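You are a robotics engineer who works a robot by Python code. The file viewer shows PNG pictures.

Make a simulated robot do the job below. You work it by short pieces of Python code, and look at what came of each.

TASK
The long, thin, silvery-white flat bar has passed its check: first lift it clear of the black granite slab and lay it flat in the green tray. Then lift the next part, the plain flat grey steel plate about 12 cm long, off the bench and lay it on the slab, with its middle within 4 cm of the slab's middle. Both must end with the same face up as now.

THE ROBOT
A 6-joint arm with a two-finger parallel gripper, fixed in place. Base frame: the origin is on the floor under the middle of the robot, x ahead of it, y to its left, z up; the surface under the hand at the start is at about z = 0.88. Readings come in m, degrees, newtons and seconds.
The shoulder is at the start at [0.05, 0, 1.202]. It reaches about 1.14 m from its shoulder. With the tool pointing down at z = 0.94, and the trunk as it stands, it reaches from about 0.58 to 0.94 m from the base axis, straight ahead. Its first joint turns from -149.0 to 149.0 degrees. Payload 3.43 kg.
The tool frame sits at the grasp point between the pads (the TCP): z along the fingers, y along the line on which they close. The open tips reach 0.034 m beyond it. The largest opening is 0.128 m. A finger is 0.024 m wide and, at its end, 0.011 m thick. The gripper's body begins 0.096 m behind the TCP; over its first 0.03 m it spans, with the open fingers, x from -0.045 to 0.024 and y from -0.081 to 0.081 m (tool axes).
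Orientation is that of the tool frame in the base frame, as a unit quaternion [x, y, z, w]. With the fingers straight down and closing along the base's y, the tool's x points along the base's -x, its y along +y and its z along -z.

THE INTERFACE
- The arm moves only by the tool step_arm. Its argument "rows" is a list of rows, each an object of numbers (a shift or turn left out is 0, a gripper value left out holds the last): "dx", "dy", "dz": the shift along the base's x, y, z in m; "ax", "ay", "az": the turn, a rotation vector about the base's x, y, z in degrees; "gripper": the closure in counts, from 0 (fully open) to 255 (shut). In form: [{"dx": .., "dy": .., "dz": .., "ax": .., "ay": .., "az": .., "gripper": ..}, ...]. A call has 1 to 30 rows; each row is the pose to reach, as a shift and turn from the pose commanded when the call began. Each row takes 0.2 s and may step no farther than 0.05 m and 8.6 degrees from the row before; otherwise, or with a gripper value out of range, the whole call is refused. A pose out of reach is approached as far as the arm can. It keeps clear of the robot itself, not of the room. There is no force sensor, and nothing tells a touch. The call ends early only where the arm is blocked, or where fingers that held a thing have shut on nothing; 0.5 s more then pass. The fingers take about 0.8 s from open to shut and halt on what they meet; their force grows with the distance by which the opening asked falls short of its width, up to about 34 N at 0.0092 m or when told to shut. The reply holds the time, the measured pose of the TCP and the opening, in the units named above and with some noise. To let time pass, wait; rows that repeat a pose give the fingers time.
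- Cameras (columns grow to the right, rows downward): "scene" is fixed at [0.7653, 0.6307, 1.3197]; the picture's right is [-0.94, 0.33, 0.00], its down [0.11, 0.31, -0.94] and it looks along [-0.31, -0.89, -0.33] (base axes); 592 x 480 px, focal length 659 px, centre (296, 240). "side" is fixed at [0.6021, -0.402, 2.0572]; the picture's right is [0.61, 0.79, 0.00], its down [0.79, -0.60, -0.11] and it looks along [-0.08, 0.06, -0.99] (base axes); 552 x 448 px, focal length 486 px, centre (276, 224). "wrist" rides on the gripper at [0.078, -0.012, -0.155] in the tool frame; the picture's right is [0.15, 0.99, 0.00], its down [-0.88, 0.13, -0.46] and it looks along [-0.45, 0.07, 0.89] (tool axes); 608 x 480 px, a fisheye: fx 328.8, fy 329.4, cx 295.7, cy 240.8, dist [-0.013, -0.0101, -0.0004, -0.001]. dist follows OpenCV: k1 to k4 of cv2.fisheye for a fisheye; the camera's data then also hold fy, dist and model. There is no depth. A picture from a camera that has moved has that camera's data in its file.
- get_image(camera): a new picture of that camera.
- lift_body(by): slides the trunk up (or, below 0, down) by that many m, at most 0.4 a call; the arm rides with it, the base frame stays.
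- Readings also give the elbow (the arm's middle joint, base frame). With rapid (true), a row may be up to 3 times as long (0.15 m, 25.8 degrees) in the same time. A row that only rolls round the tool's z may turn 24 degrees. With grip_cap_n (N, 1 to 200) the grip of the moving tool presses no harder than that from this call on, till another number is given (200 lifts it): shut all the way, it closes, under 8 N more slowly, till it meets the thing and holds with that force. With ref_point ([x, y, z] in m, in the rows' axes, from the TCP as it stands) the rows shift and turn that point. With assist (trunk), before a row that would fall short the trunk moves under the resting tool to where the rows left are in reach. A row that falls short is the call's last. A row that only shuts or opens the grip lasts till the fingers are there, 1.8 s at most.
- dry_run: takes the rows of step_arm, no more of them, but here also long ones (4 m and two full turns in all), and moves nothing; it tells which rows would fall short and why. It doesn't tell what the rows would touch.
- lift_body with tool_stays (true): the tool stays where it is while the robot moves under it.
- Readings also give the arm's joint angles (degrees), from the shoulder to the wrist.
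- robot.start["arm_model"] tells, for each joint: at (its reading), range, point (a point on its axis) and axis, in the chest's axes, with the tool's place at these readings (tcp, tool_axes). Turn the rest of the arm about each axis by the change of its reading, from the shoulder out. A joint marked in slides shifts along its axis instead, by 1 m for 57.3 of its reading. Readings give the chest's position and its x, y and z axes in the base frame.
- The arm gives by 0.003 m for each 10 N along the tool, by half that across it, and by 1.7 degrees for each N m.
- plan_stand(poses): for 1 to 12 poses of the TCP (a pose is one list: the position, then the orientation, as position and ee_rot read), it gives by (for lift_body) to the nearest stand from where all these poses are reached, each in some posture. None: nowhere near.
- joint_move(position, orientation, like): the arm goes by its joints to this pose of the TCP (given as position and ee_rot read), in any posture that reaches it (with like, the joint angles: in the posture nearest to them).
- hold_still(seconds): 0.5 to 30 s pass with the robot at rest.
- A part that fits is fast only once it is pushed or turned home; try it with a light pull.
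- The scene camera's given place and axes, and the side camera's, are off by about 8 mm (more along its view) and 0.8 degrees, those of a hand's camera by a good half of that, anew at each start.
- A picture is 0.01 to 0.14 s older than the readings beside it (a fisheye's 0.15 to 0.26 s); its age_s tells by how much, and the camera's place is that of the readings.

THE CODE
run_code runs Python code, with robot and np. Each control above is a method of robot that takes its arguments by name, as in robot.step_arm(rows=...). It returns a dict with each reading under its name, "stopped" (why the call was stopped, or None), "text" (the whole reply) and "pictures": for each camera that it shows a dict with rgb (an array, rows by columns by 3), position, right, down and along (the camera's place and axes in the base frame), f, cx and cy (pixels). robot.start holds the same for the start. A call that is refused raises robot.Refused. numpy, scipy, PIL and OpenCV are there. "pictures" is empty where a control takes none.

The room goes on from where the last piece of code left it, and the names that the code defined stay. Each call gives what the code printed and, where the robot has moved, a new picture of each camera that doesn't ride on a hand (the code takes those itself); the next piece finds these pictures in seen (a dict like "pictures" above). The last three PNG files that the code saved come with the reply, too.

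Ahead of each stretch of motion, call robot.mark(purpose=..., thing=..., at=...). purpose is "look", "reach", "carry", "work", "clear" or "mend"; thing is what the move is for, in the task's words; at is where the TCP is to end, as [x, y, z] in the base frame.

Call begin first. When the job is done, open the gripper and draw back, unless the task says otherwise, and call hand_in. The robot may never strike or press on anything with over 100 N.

Request:
begin()

```text
The code runs in /workdir/runs/start0.
time: 0.0
position: [0.8164, 0.0925, 1.1279]
ee_rot: [-0.001, 1.0, 0.0, 0.0]
grip_width: 0.128
joint angles: [-6.9, 102.6, 0.0, 15.5, 0.0, -102.6, 6.9]
elbow: [0.7199, 0.0792, 1.3521]
trunk travel left (down, up): [-0.677, 0.033]
chest position: [0.0004, 0.0009, 1.2013]
chest axes: [[1.0, 0.0002, 0.0], [-0.0002, 1.0, 0.0], [0.0, 0.0, 1.0]]
at 0 s; pictures: scene, side
```

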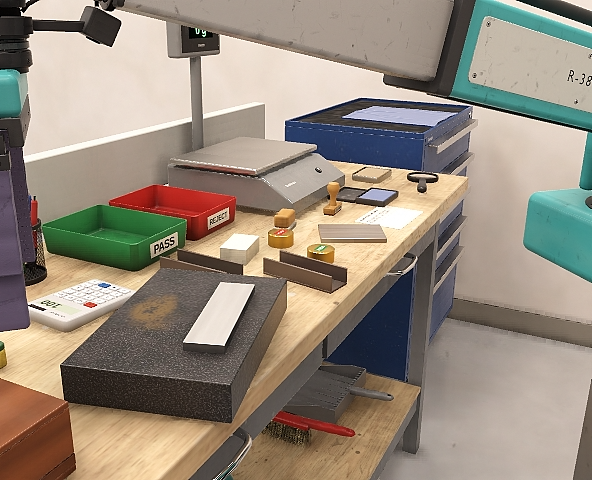

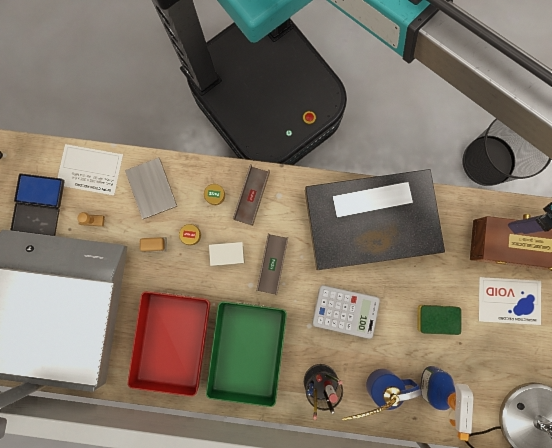

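```python
from PIL import Image
import cv2
print({k:v for k,v in robot.start.items() if k not in('pictures','text')})
P={}
for c in ['scene','side','wrist']:
    r=robot.get_image(camera=c)
    P[c]=r['pictures'][c]
    print(c,{k:v for k,v in P[c].items() if k!='rgb'})
def crop(pic,box,s,name):
    im=Image.fromarray(pic['rgb'] if isinstance(pic,dict) else pic).crop(box)
    im=im.resize((int(im.width*s),int(im.height*s)),Image.BICUBIC); im.save(name)
crop(P['scene'],(0,150,440,450),3,'a.png')
crop(P['side'],(100,140,460,420),3.5,'b.png')
crop(P['wrist'],(0,0,608,480),2,'c.png')
```

```text
{'stopped': None, 'time': 0.0, 'position': [0.8164, 0.0925, 1.1279], 'ee_rot': [-0.001, 1.0, 0.0, 0.0], 'grip_width': 0.128, 'joint angles': [-6.9, 102.6, 0.0, 15.5, 0.0, -102.6, 6.9], 'elbow': [0.7199, 0.0792, 1.3521], 'trunk travel left (down, up)': [-0.677, 0.033], 'chest position': [0.0004, 0.0009, 1.2013], 'chest axes': [[1.0, 0.0002, 0.0], [-0.0002, 1.0, 0.0], [0.0, 0.0, 1.0]], 'arm_model': {'at': [-6.87, 102.57, 0.0, 15.53, 0.0, -102.56, 6.86], 'range': [[-147.0, 147.0], [38.0, 138.0], [0.0, 0.0], [0.0, 22.0], [-164.0, 164.0], [-115.0, 115.0], [-172.0, 172.0]], 'point': [[0.0501, 0.0, -0.1298], [0.0501, 0.0, 0.0002], [0.4377, 0.0467, 0.0872], [0.7198, 0.0807, 0.1505], [0.7198, 0.0807, 0.1505], [0.8167, 0.0923, 0.1722], [0.8167, 0.0923, 0.1072]], 'axis': [[0.0, 0.0, -1.0], [0.1196, -0.9928, 0.0], [0.0, 0.0, 0.0], [0.969, 0.1168, 0.2175], [0.969, 0.1168, 0.2175], [0.1196, -0.9928, 0.0], [0.0, 0.0, -1.0]], 'slides': [False, False, False, True, False, False, False], 'tcp': [0.8167, 0.0923, -0.0738], 'tool_axes': [[-1.0, -0.0002, 0.0], [-0.0002, 1.0, 0.0], [0.0, 0.0, -1.0]]}}
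scene {'position': array([0.7653, 0.6307, 1.3197]), 'right': array([-0.9443,  0.3291,  0.    ]), 'down': array([ 0.108 ,  0.31  , -0.9446]), 'along': array([-0.3109, -0.892 , -0.3283]), 'f': 659.4, 'cx': 296.0, 'cy': 240.0, 'age_s': 0.108}
side {'position': array([ 0.6021, -0.402 ,  2.0572]), 'right': array([0.6083, 0.7937, 0.    ]), 'down': array([ 0.7893, -0.6049, -0.1051]), 'along': array([-0.0834,  0.0639, -0.9945]), 'f': 485.6, 'cx': 276.0, 'cy': 224.0, 'age_s': 0.103}
wrist {'position': array([0.7387, 0.0802, 1.2833]), 'right': array([-0.1457,  0.9894, -0.0012]), 'down': array([0.8806, 0.1303, 0.4555]), 'along': array([ 0.4509,  0.0654, -0.8902]), 'f': 328.8, 'cx': 295.7, 'cy': 240.8, 'fy': 329.4, 'dist': array([-0.013 , -0.0101, -0.0004, -0.001 ]), 'model': 'fisheye', 'age_s': 0.223}
at 0 s; pictures: a.png, b.png, c.png
```

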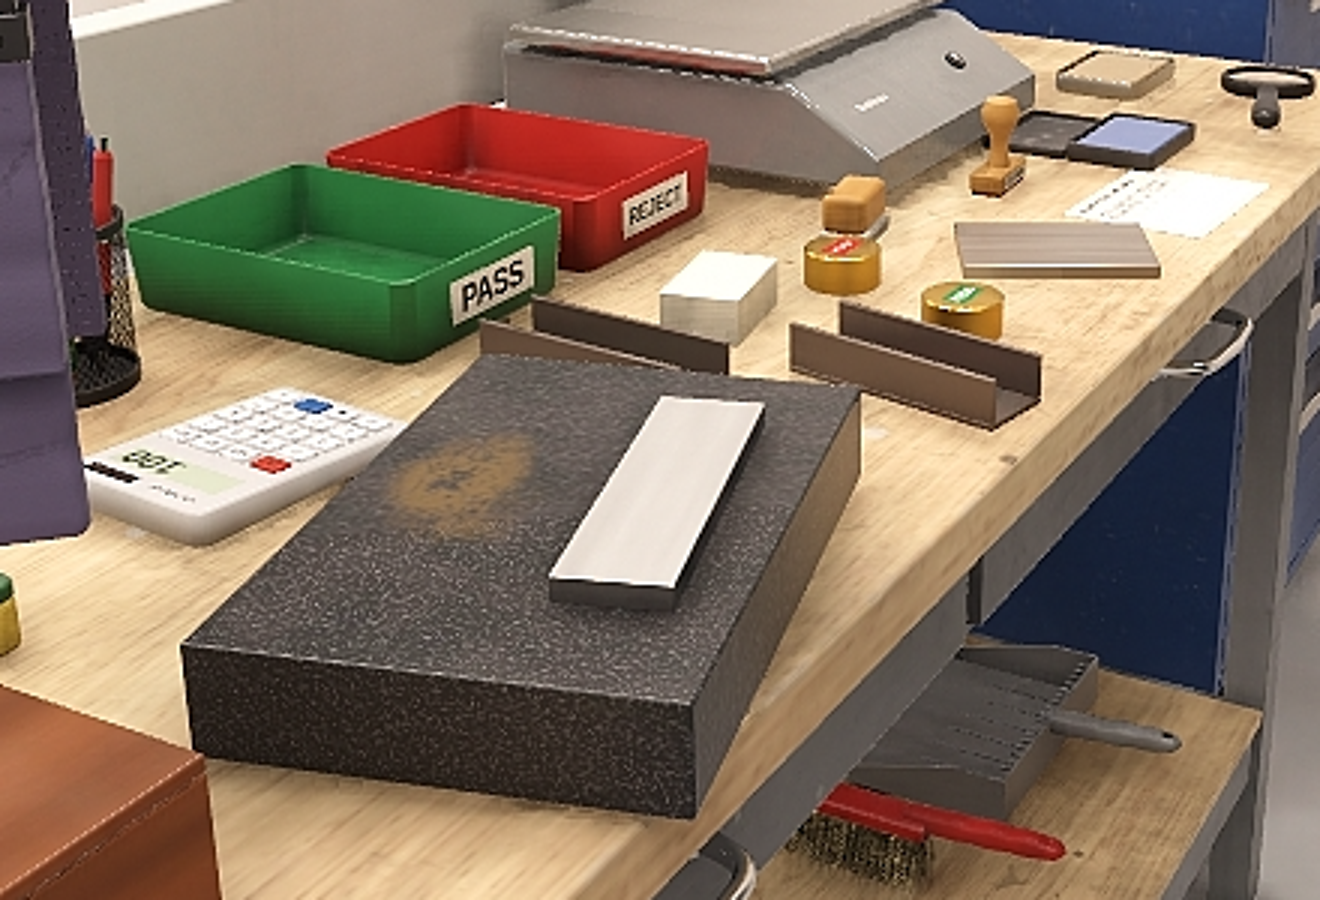

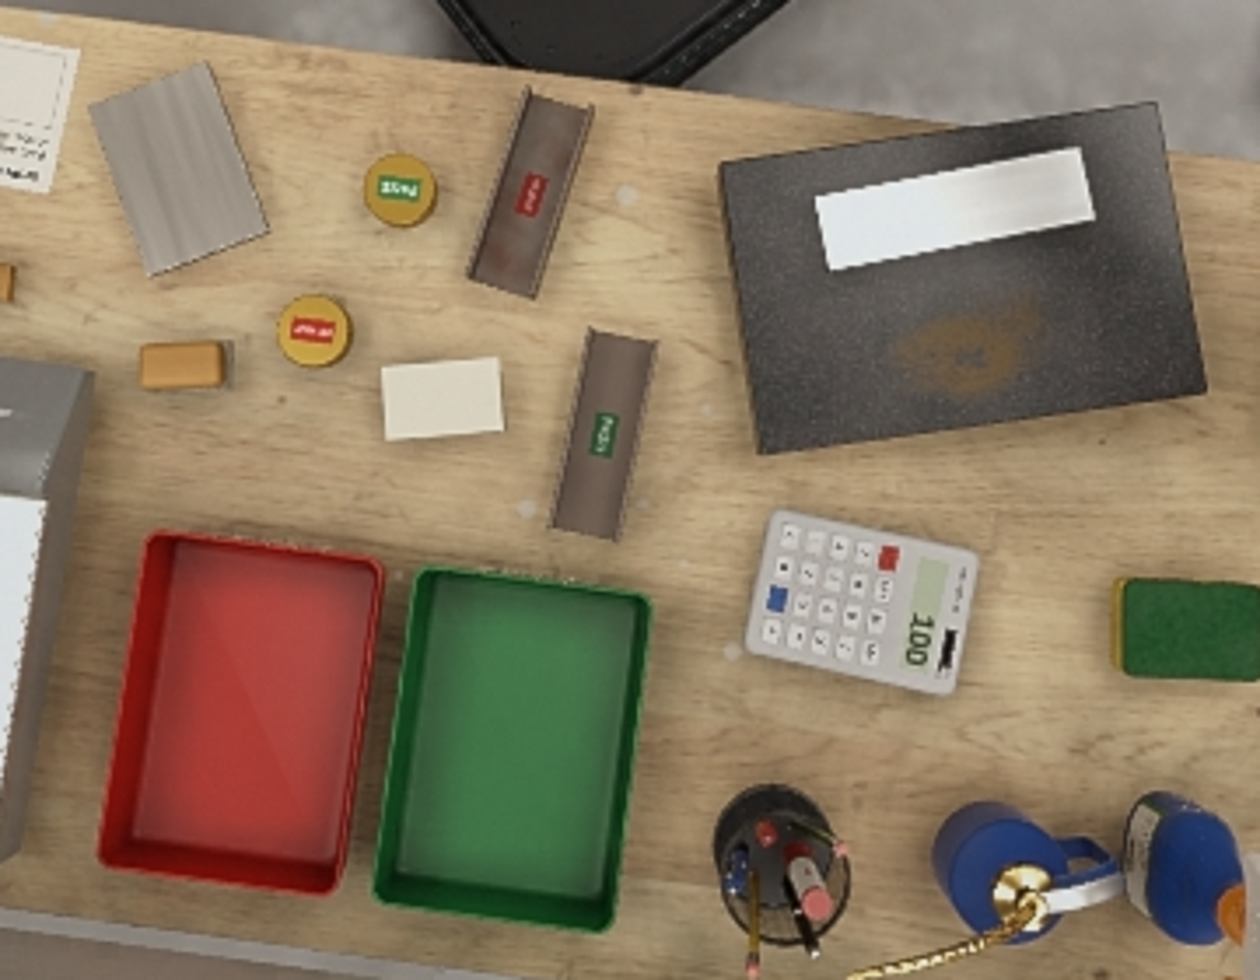

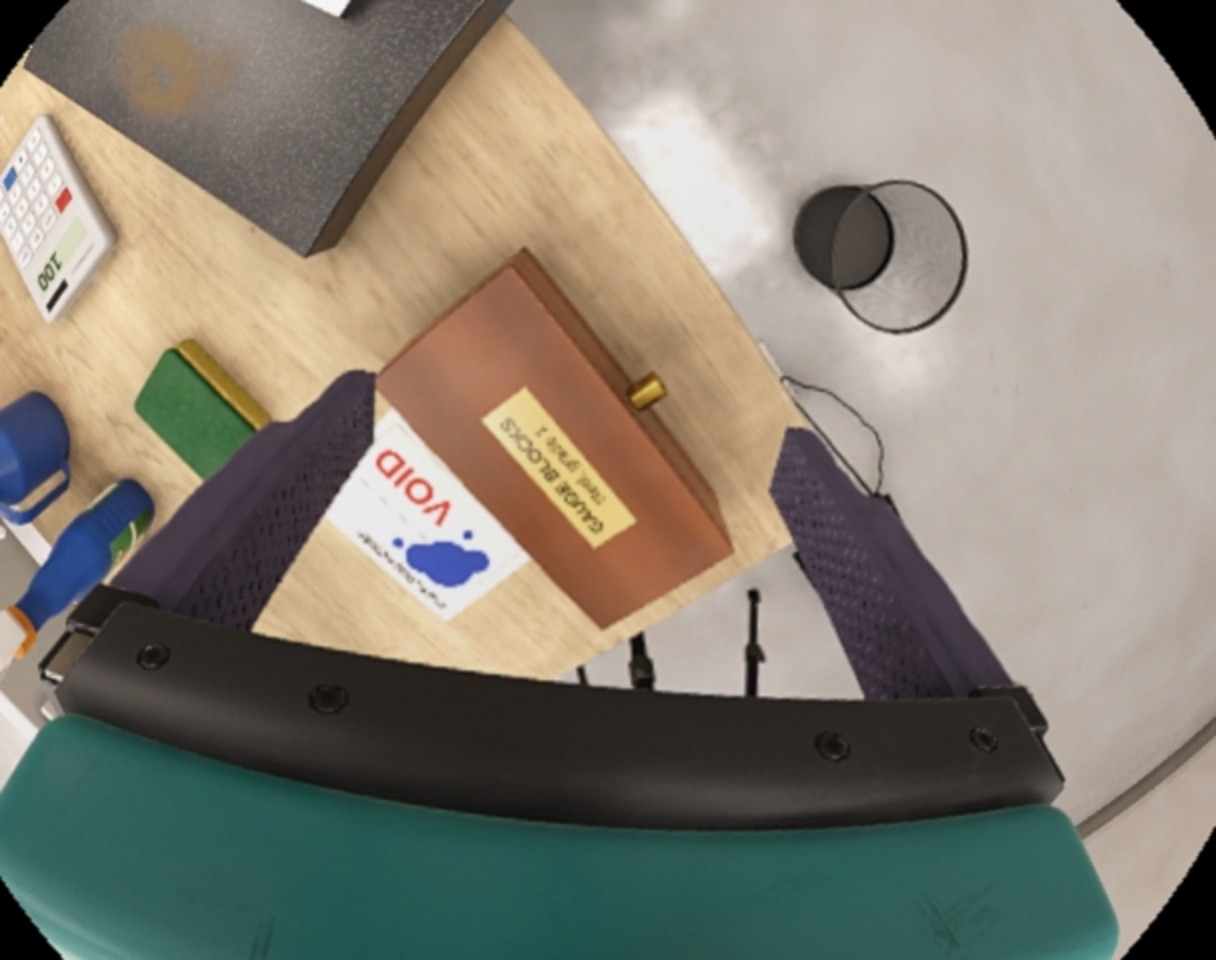

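```python
def avg(c,n=8):
    a=[];
    for i in range(n):
        p=robot.get_image(camera=c)['pictures'][c]; a.append(p['rgb'].astype(float))
    p=dict(p); p['rgb']=np.clip(np.mean(a,0),0,255).astype(np.uint8); return p
A={c:avg(c) for c in ['scene','side','wrist']}
from PIL import ImageDraw
def zoom(pic,box,s,name,step=10,pts=None,gamma=1.0):
    rgb=pic['rgb']
    if gamma!=1: rgb=(255*(rgb/255.)**gamma).astype(np.uint8)
    im=Image.fromarray(rgb).crop(box)
    im=im.resize((int(im.width*s),int(im.height*s)),Image.BICUBIC)
    d=ImageDraw.Draw(im)
    # continuous coords: pixel i covers [i,i+1)
    for x in range((box[0]//step+1)*step,box[2],step):
        X=(x-box[0])*s; d.line([(X,0),(X,8)],fill=(255,0,255)); d.text((X+2,8),str(x),fill=(255,0,255))
    for y in range((box[1]//step+1)*step,box[3],step):
        Y=(y-box[1])*s; d.line([(0,Y),(8,Y)],fill=(255,0,255)); d.text((10,Y-4),str(y),fill=(255,0,255))
    if pts is not None:
        for p in pts:
            X=(p[0]-box[0])*s;Y=(p[1]-box[1])*s
            d.line([(X-5,Y),(X+5,Y)],fill=(0,255,255)); d.line([(X,Y-5),(X,Y+5)],fill=(0,255,255))
    im.save(name)
zoom(A['scene'],(50,260,300,430),5,'a.png')
zoom(A['side'],(295,160,455,280),8,'b.png')
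zoom(A['scene'],(250,190,430,300),7,'c.png')
```

```text
at 0 s; pictures: a.png, b.png, c.png
```

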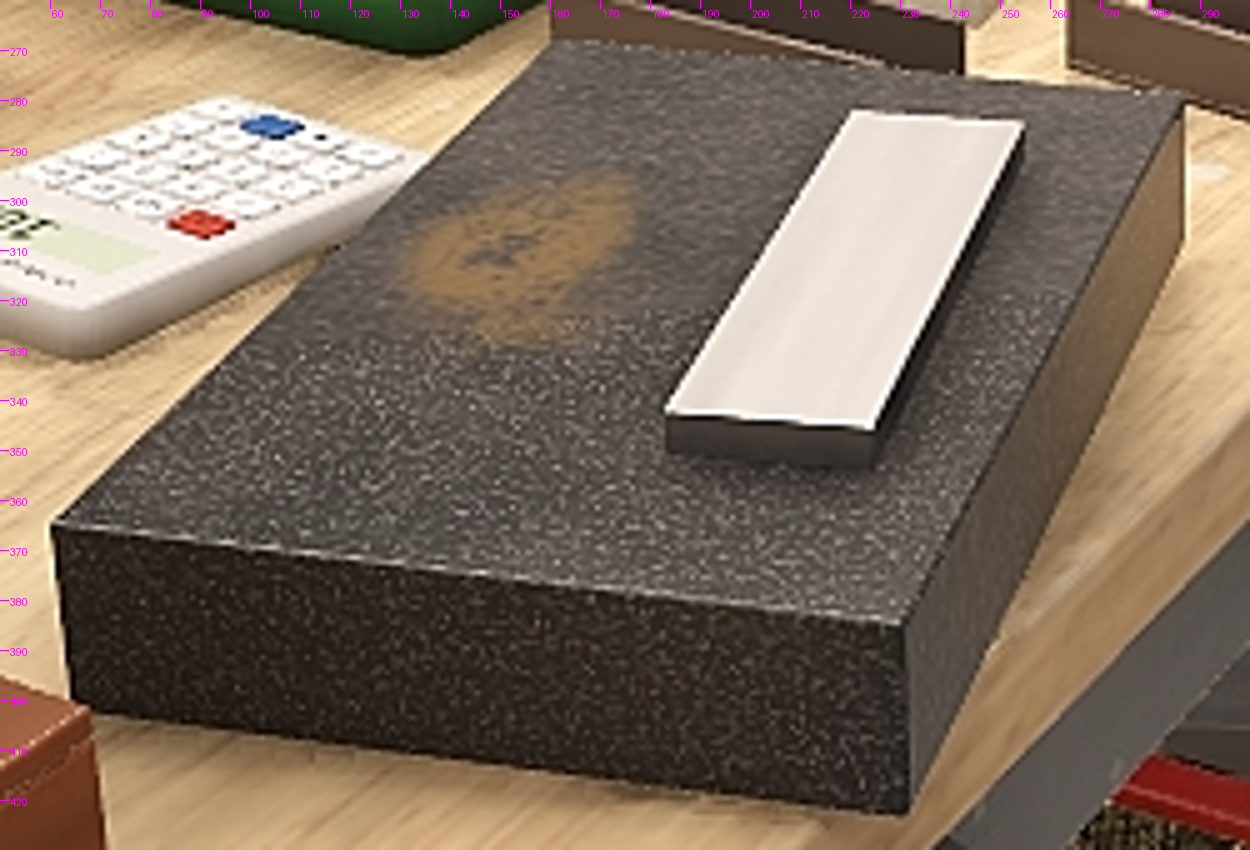

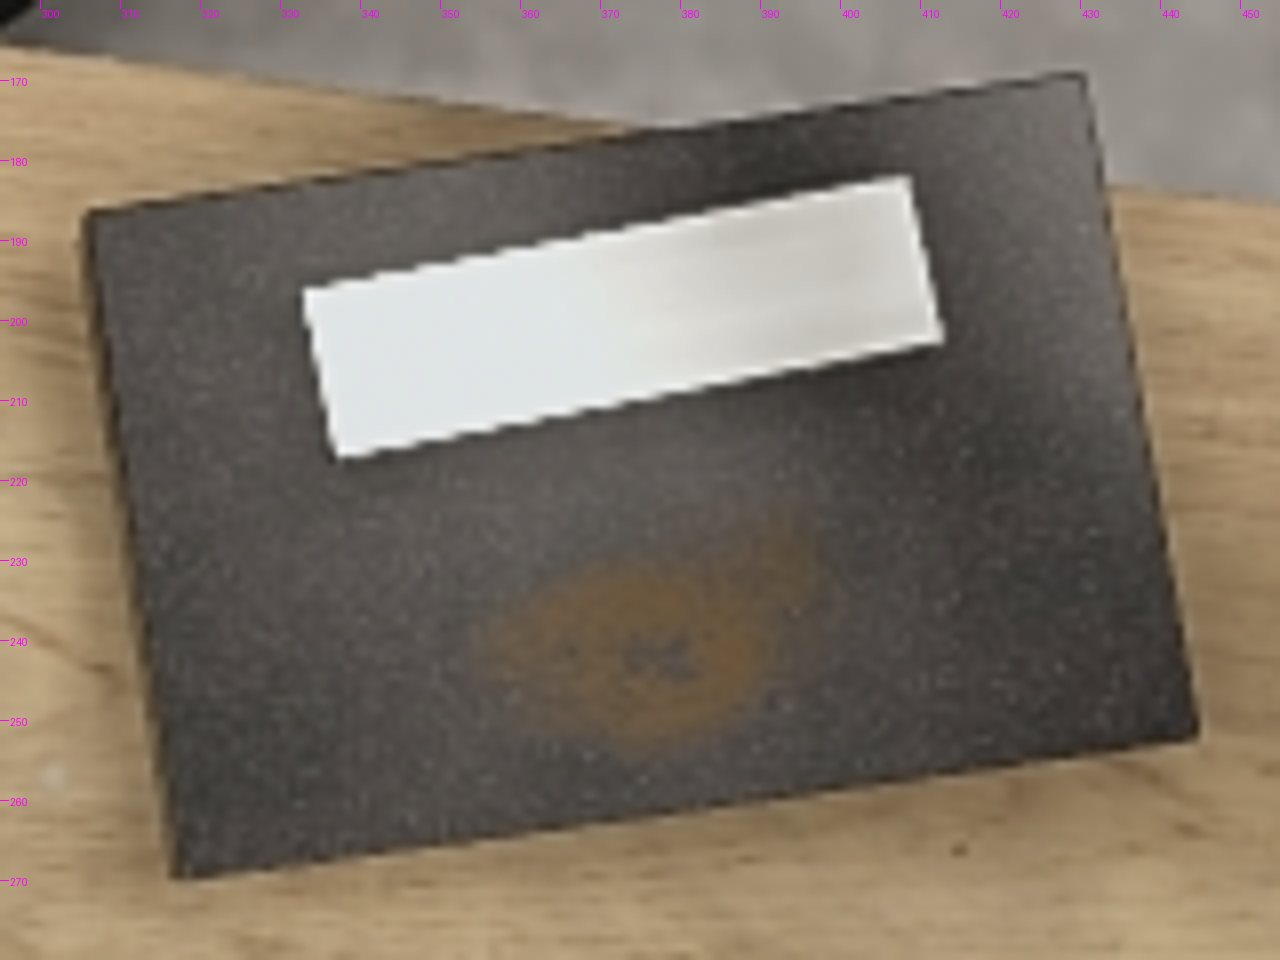

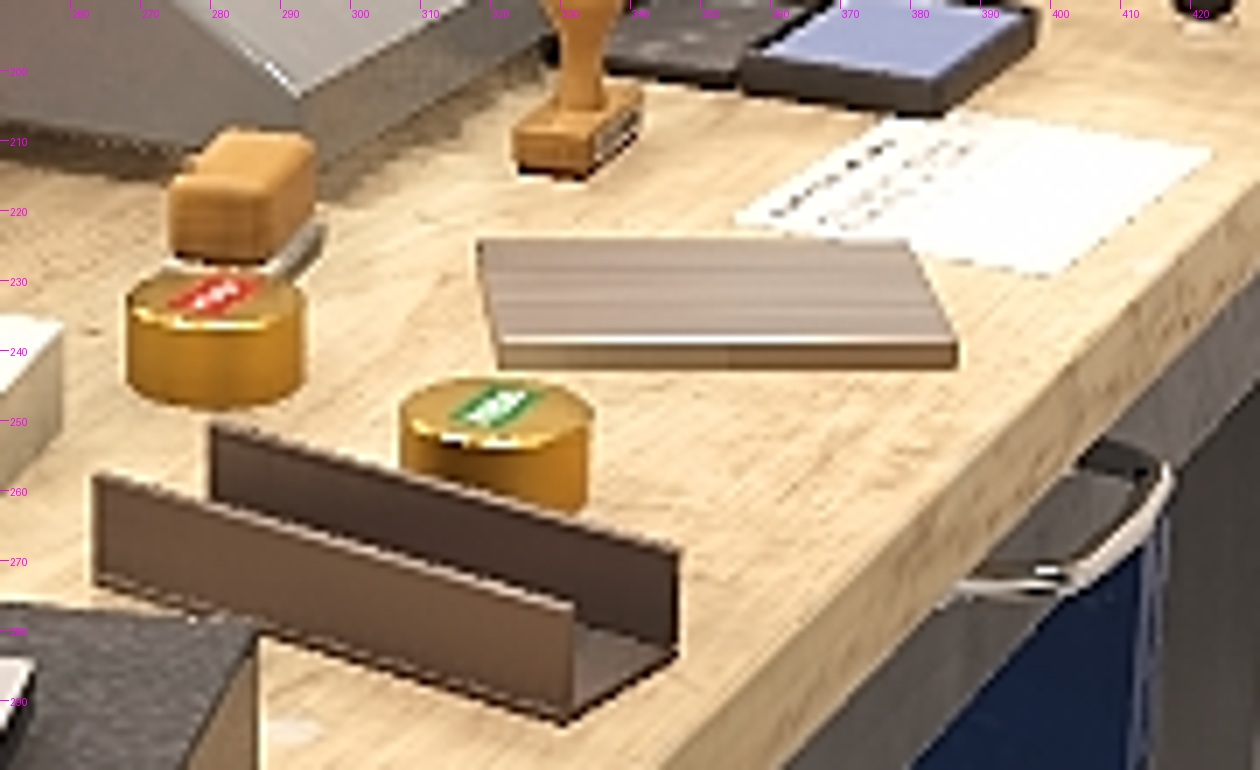

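```python
zoom(A['side'],(50,135,300,305),5,'a.png')
zoom(A['side'],(120,280,300,420),7,'b.png')
zoom(A['scene'],(30,175,270,290),5,'c.png')
```

```text
at 0 s; pictures: a.png, b.png, c.png
```

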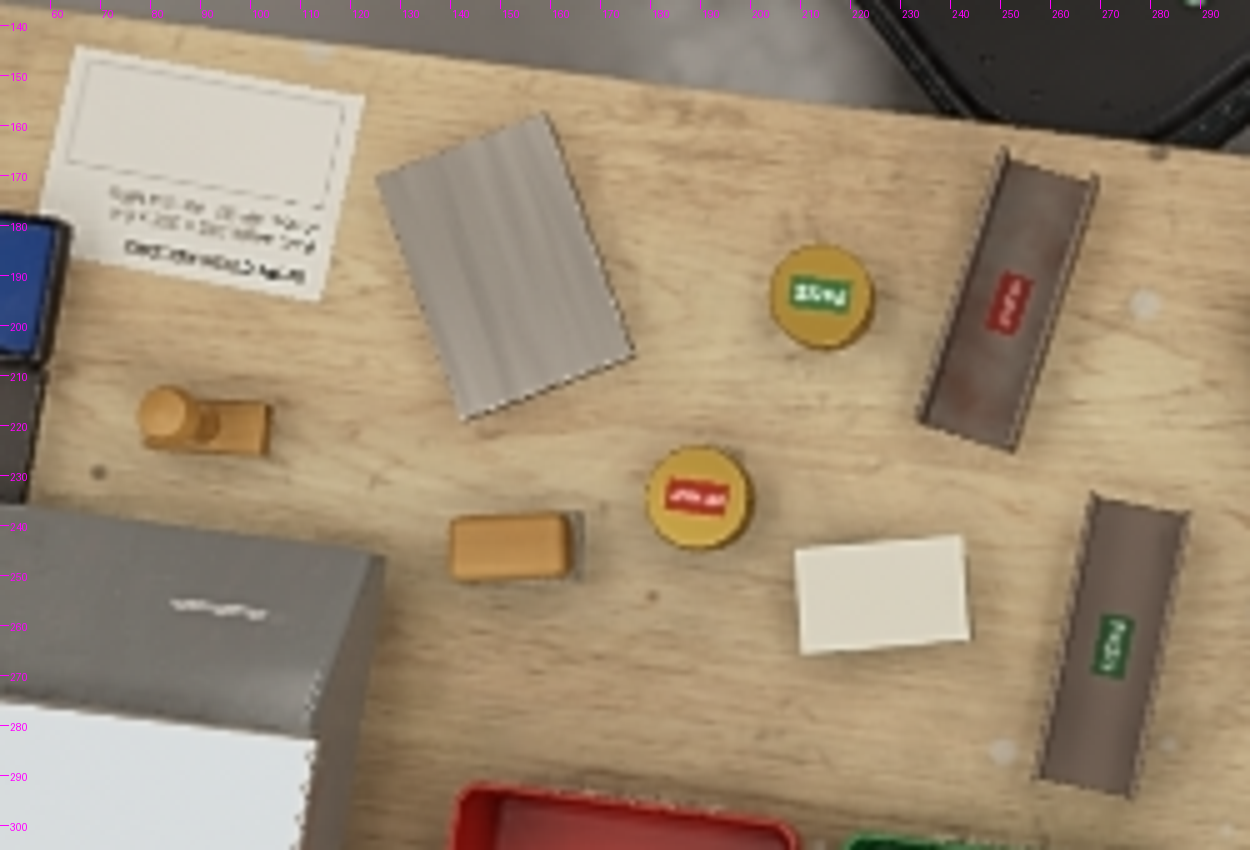

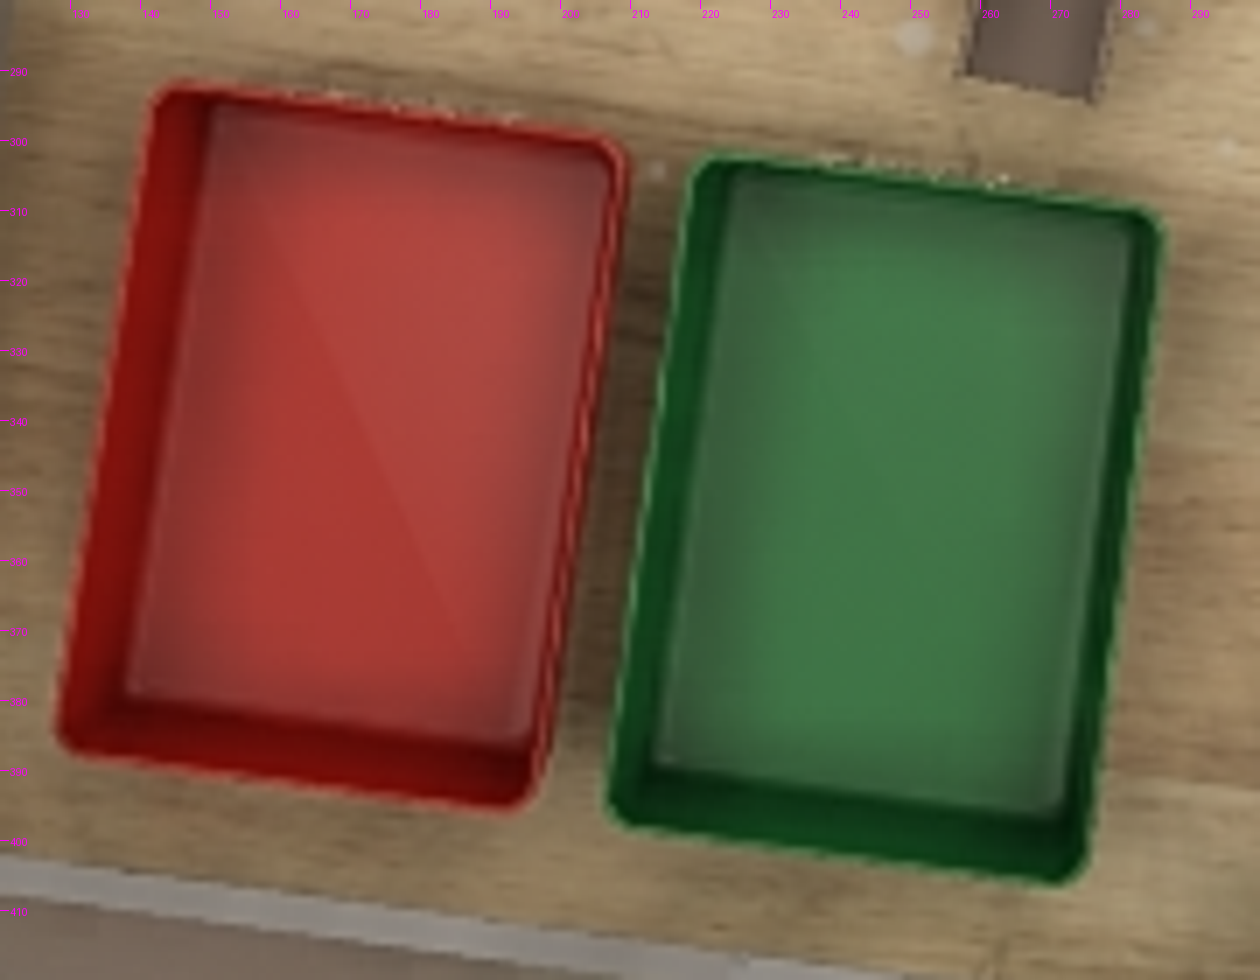

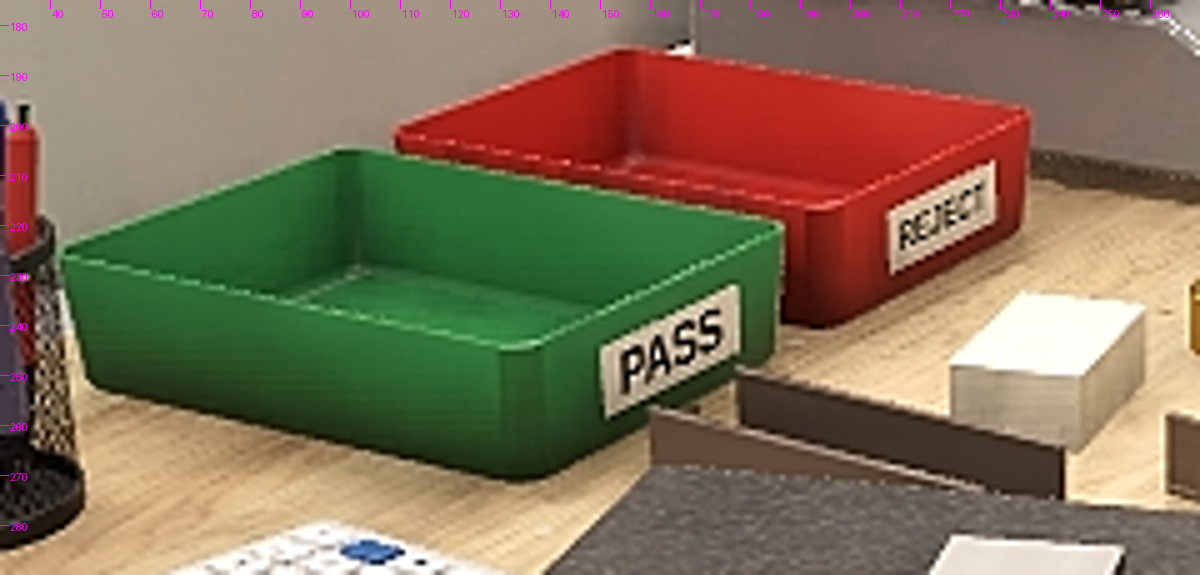

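```python
zoom(A['wrist'],(0,0,300,200),4,'a.png')
zoom(A['wrist'],(150,110,410,350),4,'b.png')
zoom(A['side'],(400,190,552,345),7,'c.png')
```

```text
at 0 s; pictures: a.png, b.png, c.png
```

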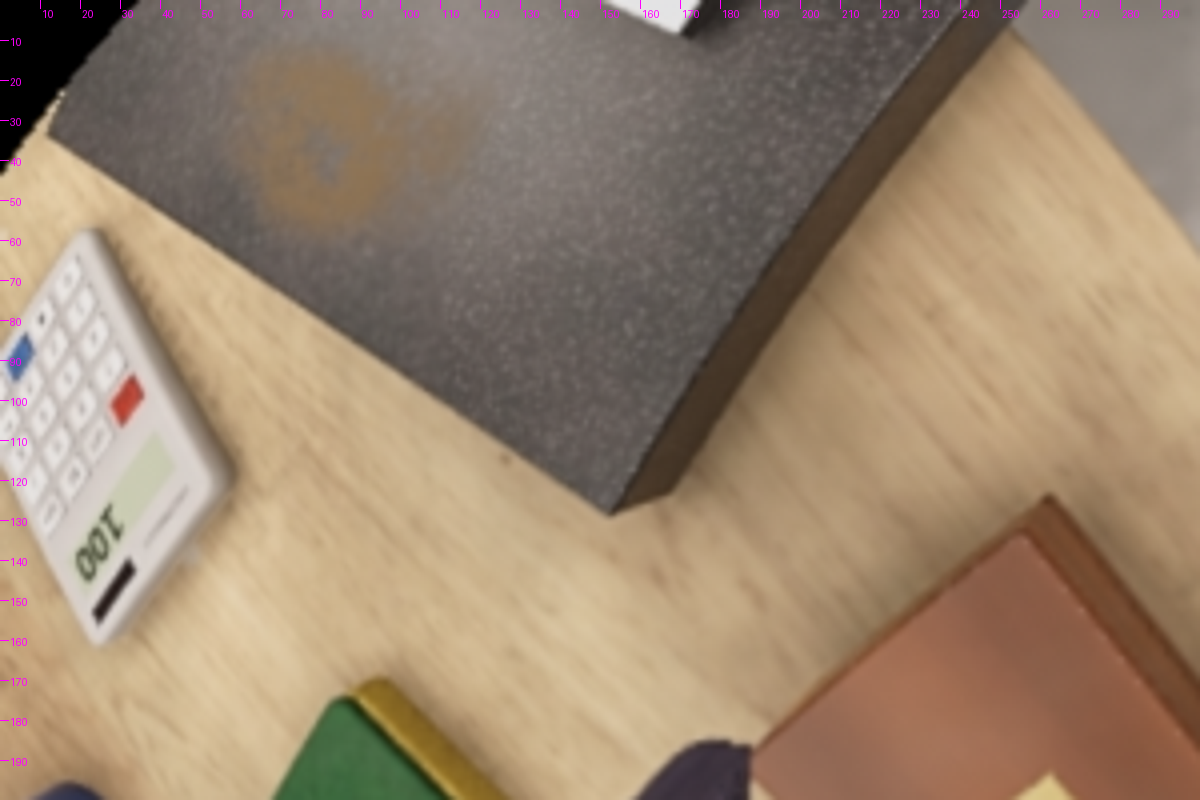

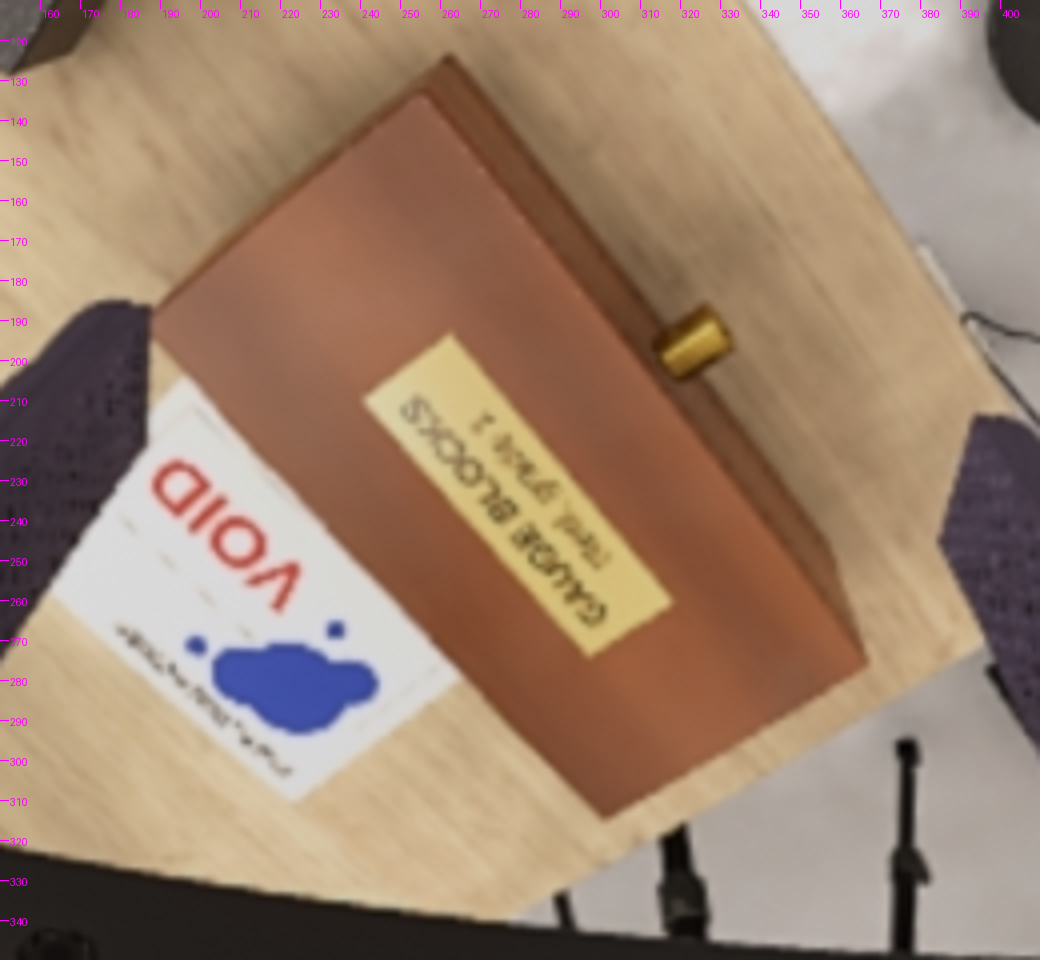

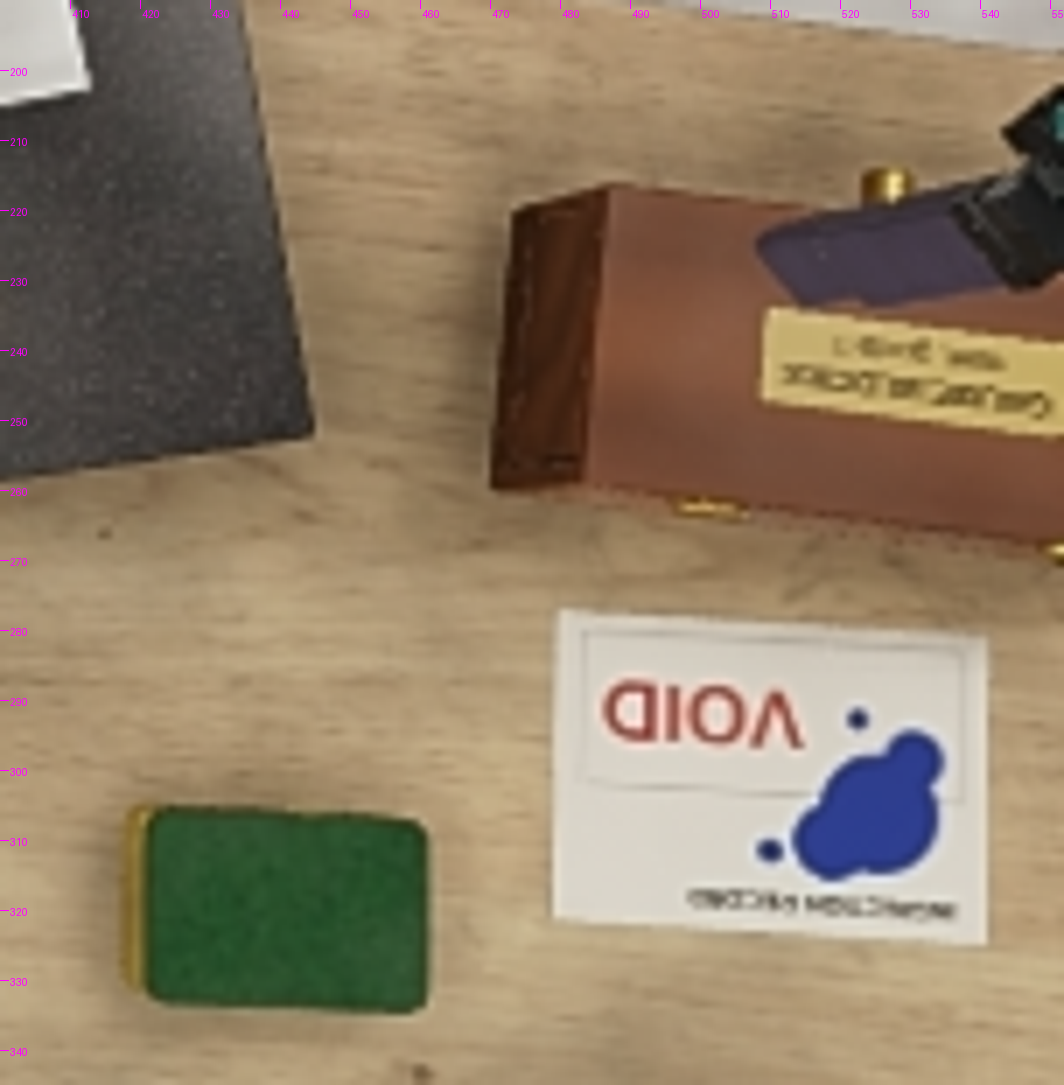

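```python
from scipy.spatial.transform import Rotation as Rot
from scipy.optimize import least_squares
def camR(p):
    M=np.array([p['right'],p['down'],p['along']]).T
    U,_,Vt=np.linalg.svd(M); return U@Vt
def campose(p,d):
    R0=camR(p); return np.array(p['position'])+R0@d[:3], R0@Rot.from_rotvec(d[3:]).as_matrix()
def proj(p,X,d=np.zeros(6)):
    C,R=campose(p,d); v=(np.atleast_2d(X)-C)@R
    if p.get('model')=='fisheye':
        r=np.hypot(v[:,0],v[:,1]); th=np.arctan2(r,v[:,2]); k=p['dist']
        td=th*(1+k[0]*th**2+k[1]*th**4+k[2]*th**6+k[3]*th**8)
        o=np.c_[p['cx']+p['f']*td*v[:,0]/r,p['cy']+p['fy']*td*v[:,1]/r]
    else: o=np.c_[p['cx']+p['f']*v[:,0]/v[:,2],p['cy']+p['f']*v[:,1]/v[:,2]]
    return o if np.ndim(X)>1 else o[0]
def ray(p,uv,d=np.zeros(6)):
    C,R=campose(p,d)
    if p.get('model')=='fisheye':
        a=(uv[0]-p['cx'])/p['f'];b=(uv[1]-p['cy'])/p['fy'];td=np.hypot(a,b);th=td;k=p['dist']
        for i in range(20): th=td/(1+k[0]*th**2+k[1]*th**4+k[2]*th**6+k[3]*th**8)
        v=np.array([np.sin(th)*a/td,np.sin(th)*b/td,np.cos(th)])
    else: v=np.array([(uv[0]-p['cx'])/p['f'],(uv[1]-p['cy'])/p['f'],1])
    v=R@v; return C,v/np.linalg.norm(v)
def onz(p,uv,z,d=np.zeros(6)):
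    C,v=ray(p,uv,d); return C+v*(z-C[2])/v[2]
V={'sc':(A['scene'],0),'sd':(A['side'],1),'w0':(A['wrist'],2)}
# (xy name, z name): observations
O={
('S1','slab'):dict(sc=(160.4,268.2),sd=(316.6,270)),
('S2','slab'):dict(sc=(286.8,279.6),sd=(306.2,186.4)),
('S3','slab'):dict(sc=(230.6,384.8),sd=(430.5,169)),
('S4','slab'):dict(sc=(60.2,364.8),sd=(445,252.3),w0=(152.5,128.7)),
('S4','bench'):dict(w0=(167.8,122.8)),
('S3','bench'):dict(sc=(231.8,423)),
('S2','bench'):dict(sc=(287.2,308)),
('B1','bar'):dict(sc=(220.2,282.2),sd=(337.2,217.3)),
('B2','bar'):dict(sc=(255,284.4),sd=(333,196.3)),
('B3','bar'):dict(sc=(225,345.8),sd=(408.5,182.1)),
('B4','bar'):dict(sc=(183.2,342.4),sd=(412.8,202.5),w0=(170,8.8)),
('B4','slab'):dict(sc=(183.4,350.4)),
('B3','slab'):dict(sc=(225,353.8)),
('P1','plate'):dict(sc=(318,224.3),sd=(142.6,219.2)),
('P2','plate'):dict(sc=(379.7,224.4),sd=(125.2,170.6)),
('P3','plate'):dict(sc=(386.9,238.6),sd=(159,157.4)),
('P4','plate'):dict(sc=(321.1,238.4),sd=(177,206)),
('P3','bench'):dict(sc=(386.9,242.7)),
('P4','bench'):dict(sc=(321.1,242.7)),
('pa1','bench'):dict(sc=(354.7,221.1),sd=(114,195.2)),
('pa2','bench'):dict(sc=(400,229.3),sd=(123,154.4)),
('pa3','bench'):dict(sc=(423.6,211.7),sd=(65.4,144)),
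('wb1','wb'):dict(sc=(220,247.8),sd=(244,262.8)),
('wb2','wb'):dict(sc=(246.4,250),sd=(242.2,242)),
('wb3','wb'):dict(sc=(259.2,236.2),sd=(208.8,244.8)),
('wb4','wb'):dict(sc=(234.4,233.6),sd=(210.4,265.8)),
('c1','ch'):dict(sc=(263.3,257.7),sd=(253,225.4)),
('c2','ch'):dict(sc=(331.9,276.6),sd=(269.6,170.2)),
('c3','ch'):dict(sc=(279.9,250.6),sd=(233.4,219)),
('c4','ch'):dict(sc=(347.3,268.6),sd=(250.8,164.4)),
('kr','kr'):dict(sc=(90.2,304.8),sd=(353.7,299.4),w0=(31.8,100.3)),
('kb','kb'):dict(sc=(104.2,285.2),sd=(322,311.1),w0=(5,89.3)),
('d1','bench'):dict(w0=(199,271.3),sd=(509.9,311.6)),
('d2','bench'):dict(w0=(234,267.5),sd=(522.4,292.7)),
('d3','bench'):dict(w0=(223.8,310.8),sd=(541,325)),
('bx','box'):dict(w0=(256.3,132.5),sd=(487.1,216.3),sc=(67.6,401.6)),
('bx','bench'):dict(w0=(262.5,123.3),sd=(473.1,220.1)),
('l1','box'):dict(w0=(262.8,193),sd=(509.4,234)),
('l2','box'):dict(w0=(240.5,210),sd=(508.9,247.3)),
('kn','bench'):dict(w0=(126.3,114.5),sd=(414.9,266.1)),
}
EXTRA=[]
def BA(verbose=True):
    xs=sorted({k[0] for k in O}); zs=sorted({k[1] for k in O})
    x0=[0]*18+[0.9]*len(zs)
    for n in xs:
        k=[k for k in O if k[0]==n][0]; v='sd' if 'sd' in O[k] else list(O[k])[0]
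        x0+=list(onz(V[v][0],O[k][v],0.9)[:2])
    def un(x):
        D=x[:18].reshape(3,6); Z=dict(zip(zs,x[18:18+len(zs)])); XY=dict(zip(xs,x[18+len(zs):].reshape(-1,2))); return D,Z,XY
    sig=np.array([[.005,.005,.009]+[np.radians(.5)]*3]*2+[[.003,.003,.004]+[np.radians(.3)]*3])
    def res(x,pr=False):
        D,Z,XY=un(x); r=list((D/sig).ravel())
        for k,ob in O.items():
            X=np.r_[XY[k[0]],Z[k[1]]]
            for v,uv in ob.items():
                e=proj(V[v][0],X,D[V[v][1]])-uv
                if pr and np.abs(e).max()>0.9: print(k,v,e.round(1))
                r+=list(e/(0.7 if v[0]=='w' else 0.5))
        for f in EXTRA: r+=list(f(D,Z,XY))
        return np.array(r)
    s=least_squares(res,np.array(x0,float),loss='soft_l1',f_scale=2,x_scale=0.01)
    res(s.x,verbose)
    cov=np.linalg.inv(s.jac.T@s.jac); sd=un(np.sqrt(np.diag(cov)))
    D,Z,XY=un(s.x)
    if verbose:
        print('cost',s.cost); print(np.c_[D[:,:3]*1000,np.degrees(D[:,3:])].round(2))
        print({k:(round(Z[k],4),round(sd[1][k],4)) for k in Z})
        for g in 'SBP':
            q=np.array([XY[g+str(i)] for i in (1,2,3,4)])
            e=np.roll(q,-1,0)-q
            print(g,q.round(4).tolist(),'c',q.mean(0).round(4),'sd',sd[2][g+'1'].round(4),'len',np.linalg.norm(e,axis=1).round(4),'ang',np.degrees(np.arctan2(e[:,1],e[:,0])).round(1))
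    return D,Z,XY
D,Z,XY=BA()
```

```text
('S2', 'bench') sc [-0.3  1.2]
cost 23.02337170454759
[[-0.07  4.56 12.65  0.09 -0.27 -0.72]
 [-2.19  2.29  1.05 -0.18 -0.07  0.14]
 [ 1.7   1.16 -3.16 -0.13 -0.06  0.16]]
{'bar': (np.float64(0.9529), np.float64(0.0048)), 'bench': (np.float64(0.8932), np.float64(0.0053)), 'box': (np.float64(0.9658), np.float64(0.0048)), 'ch': (np.float64(0.9189), np.float64(0.0051)), 'kb': (np.float64(0.9047), np.float64(0.0054)), 'kr': (np.float64(0.9075), np.float64(0.0053)), 'plate': (np.float64(0.901), np.float64(0.0053)), 'slab': (np.float64(0.9413), np.float64(0.0049)), 'wb': (np.float64(0.92), np.float64(0.0052))}
S [[0.6533, -0.3277], [0.484, -0.2282], [0.6292, 0.0276], [0.7986, -0.0698]] c [ 0.6412 -0.1495] sd [0.0035 0.0046] len [0.1964 0.2941 0.1954 0.296 ] ang [ 149.5   60.4  -29.9 -119.4]
B [[0.5854, -0.2178], [0.5413, -0.1954], [0.6205, -0.0366], [0.6641, -0.0587]] c [ 0.6029 -0.1271] sd [0.0034 0.0039] len [0.0495 0.1775 0.0489 0.1775] ang [ 153.1   63.5  -26.9 -116.3]
P [[0.3032, -0.5802], [0.1818, -0.5438], [0.2063, -0.4593], [0.3282, -0.4957]] c [ 0.2549 -0.5197] sd [0.0053 0.0067] len [0.1268 0.088  0.1272 0.0881] ang [ 163.3   73.8  -16.6 -106.5]
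at 0 s; pictures: none, as the robot has not moved
```

```python
def Rt(yaw): return Rot.from_euler('z',yaw,degrees=True)*Rot.from_quat([0,1,0,0])
def tips(r):
    R=Rot.from_quat(r['ee_rot']); w=r['grip_width']/2
    L=np.array([[x,s*(w+t),0.034] for s in(-1,1) for t in (0,0.011) for x in(0.012,-0.012)])
    return np.array(r['position'])+R.apply(L)
T=tips(robot.start)
for v in V: print(v,proj(V[v][0],T,D[V[v][1]]).round(1).tolist(),'\n  nominal',proj(V[v][0],T).round(1).tolist())
zoom(A['wrist'],(140,160,440,280),4,'a.png',pts=proj(A['wrist'],T,D[2]),gamma=.7)
zoom(A['scene'],(0,220,120,350),8,'b.png',pts=proj(A['scene'],T,D[0]),gamma=.7)
zoom(A['side'],(490,195,552,250),14,'c.png',pts=proj(A['side'],T,D[1]),gamma=.7)
fl=[(120+738/7,280+170/7),(120+1133/7,280+229/7),(120+1062/7,280+820/7),(120+655/7,280+763/7)]
F=np.array([onz(A['side'],u,Z['bench']+.003,D[1]) for u in fl]); e=np.roll(F,-1,0)-F
print(F.round(4),F.mean(0),np.linalg.norm(e,axis=1),np.degrees(np.arctan2(e[:,1],e[:,0])))
poses=[[.603,-.127,.965,*Rt(63.5).as_quat()],[.603,-.127,1.06,*Rt(63.5).as_quat()],[*F.mean(0)[:2],.92,*Rt(-44).as_quat()],[*F.mean(0)[:2],1.06,*Rt(-44).as_quat()],[.255,-.52,.915,*Rt(-16.5).as_quat()],[.255,-.52,1.05,*Rt(-16.5).as_quat()],[.641,-.15,.965,*Rt(-29.6).as_quat()]]
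print(robot.plan_stand(poses=[[float(a) for a in p] for p in poses])['text'])
```

```text
sc [[34.8, 267.2], [5.7, 270.2], [35.2, 263.0], [6.6, 265.8], [29.3, 329.5], [-7.1, 334.2], [28.7, 336.3], [-8.5, 341.2]] 
  nominal [[37.1, 273.9], [8.5, 277.3], [37.3, 269.7], [9.2, 272.9], [33.8, 335.8], [-1.6, 340.9], [33.4, 342.5], [-2.7, 347.9]]
sd [[511.1, 221.1], [519.0, 230.5], [506.9, 224.4], [514.8, 233.9], [559.7, 182.3], [567.6, 191.6], [563.8, 179.0], [571.7, 188.3]] 
  nominal [[509.0, 224.3], [516.9, 233.8], [504.8, 227.6], [512.7, 237.2], [557.5, 185.7], [565.4, 195.0], [561.6, 182.4], [569.5, 191.7]]
w0 [[197.0, 182.7], [196.1, 217.4], [180.7, 181.0], [180.5, 215.5], [395.1, 209.3], [386.0, 241.8], [410.2, 211.9], [400.7, 243.8]] 
  nominal [[197.8, 184.0], [196.8, 219.3], [181.3, 182.3], [181.0, 217.3], [398.8, 211.8], [389.3, 244.6], [414.0, 214.4], [404.1, 246.6]]
[[ 0.5854 -0.5447  0.8962]
 [ 0.6822 -0.4512  0.8962]
 [ 0.8206 -0.5877  0.8962]
 [ 0.7238 -0.6835  0.8962]] [ 0.70302795 -0.56676802  0.8961805 ] [0.13464544 0.19441781 0.13616494 0.19597059] [  44.02322867  -44.60773507 -135.31057139  134.9397656 ]
by: None
at 0 s; pictures: scene, side, a.png, b.png, c.png
```

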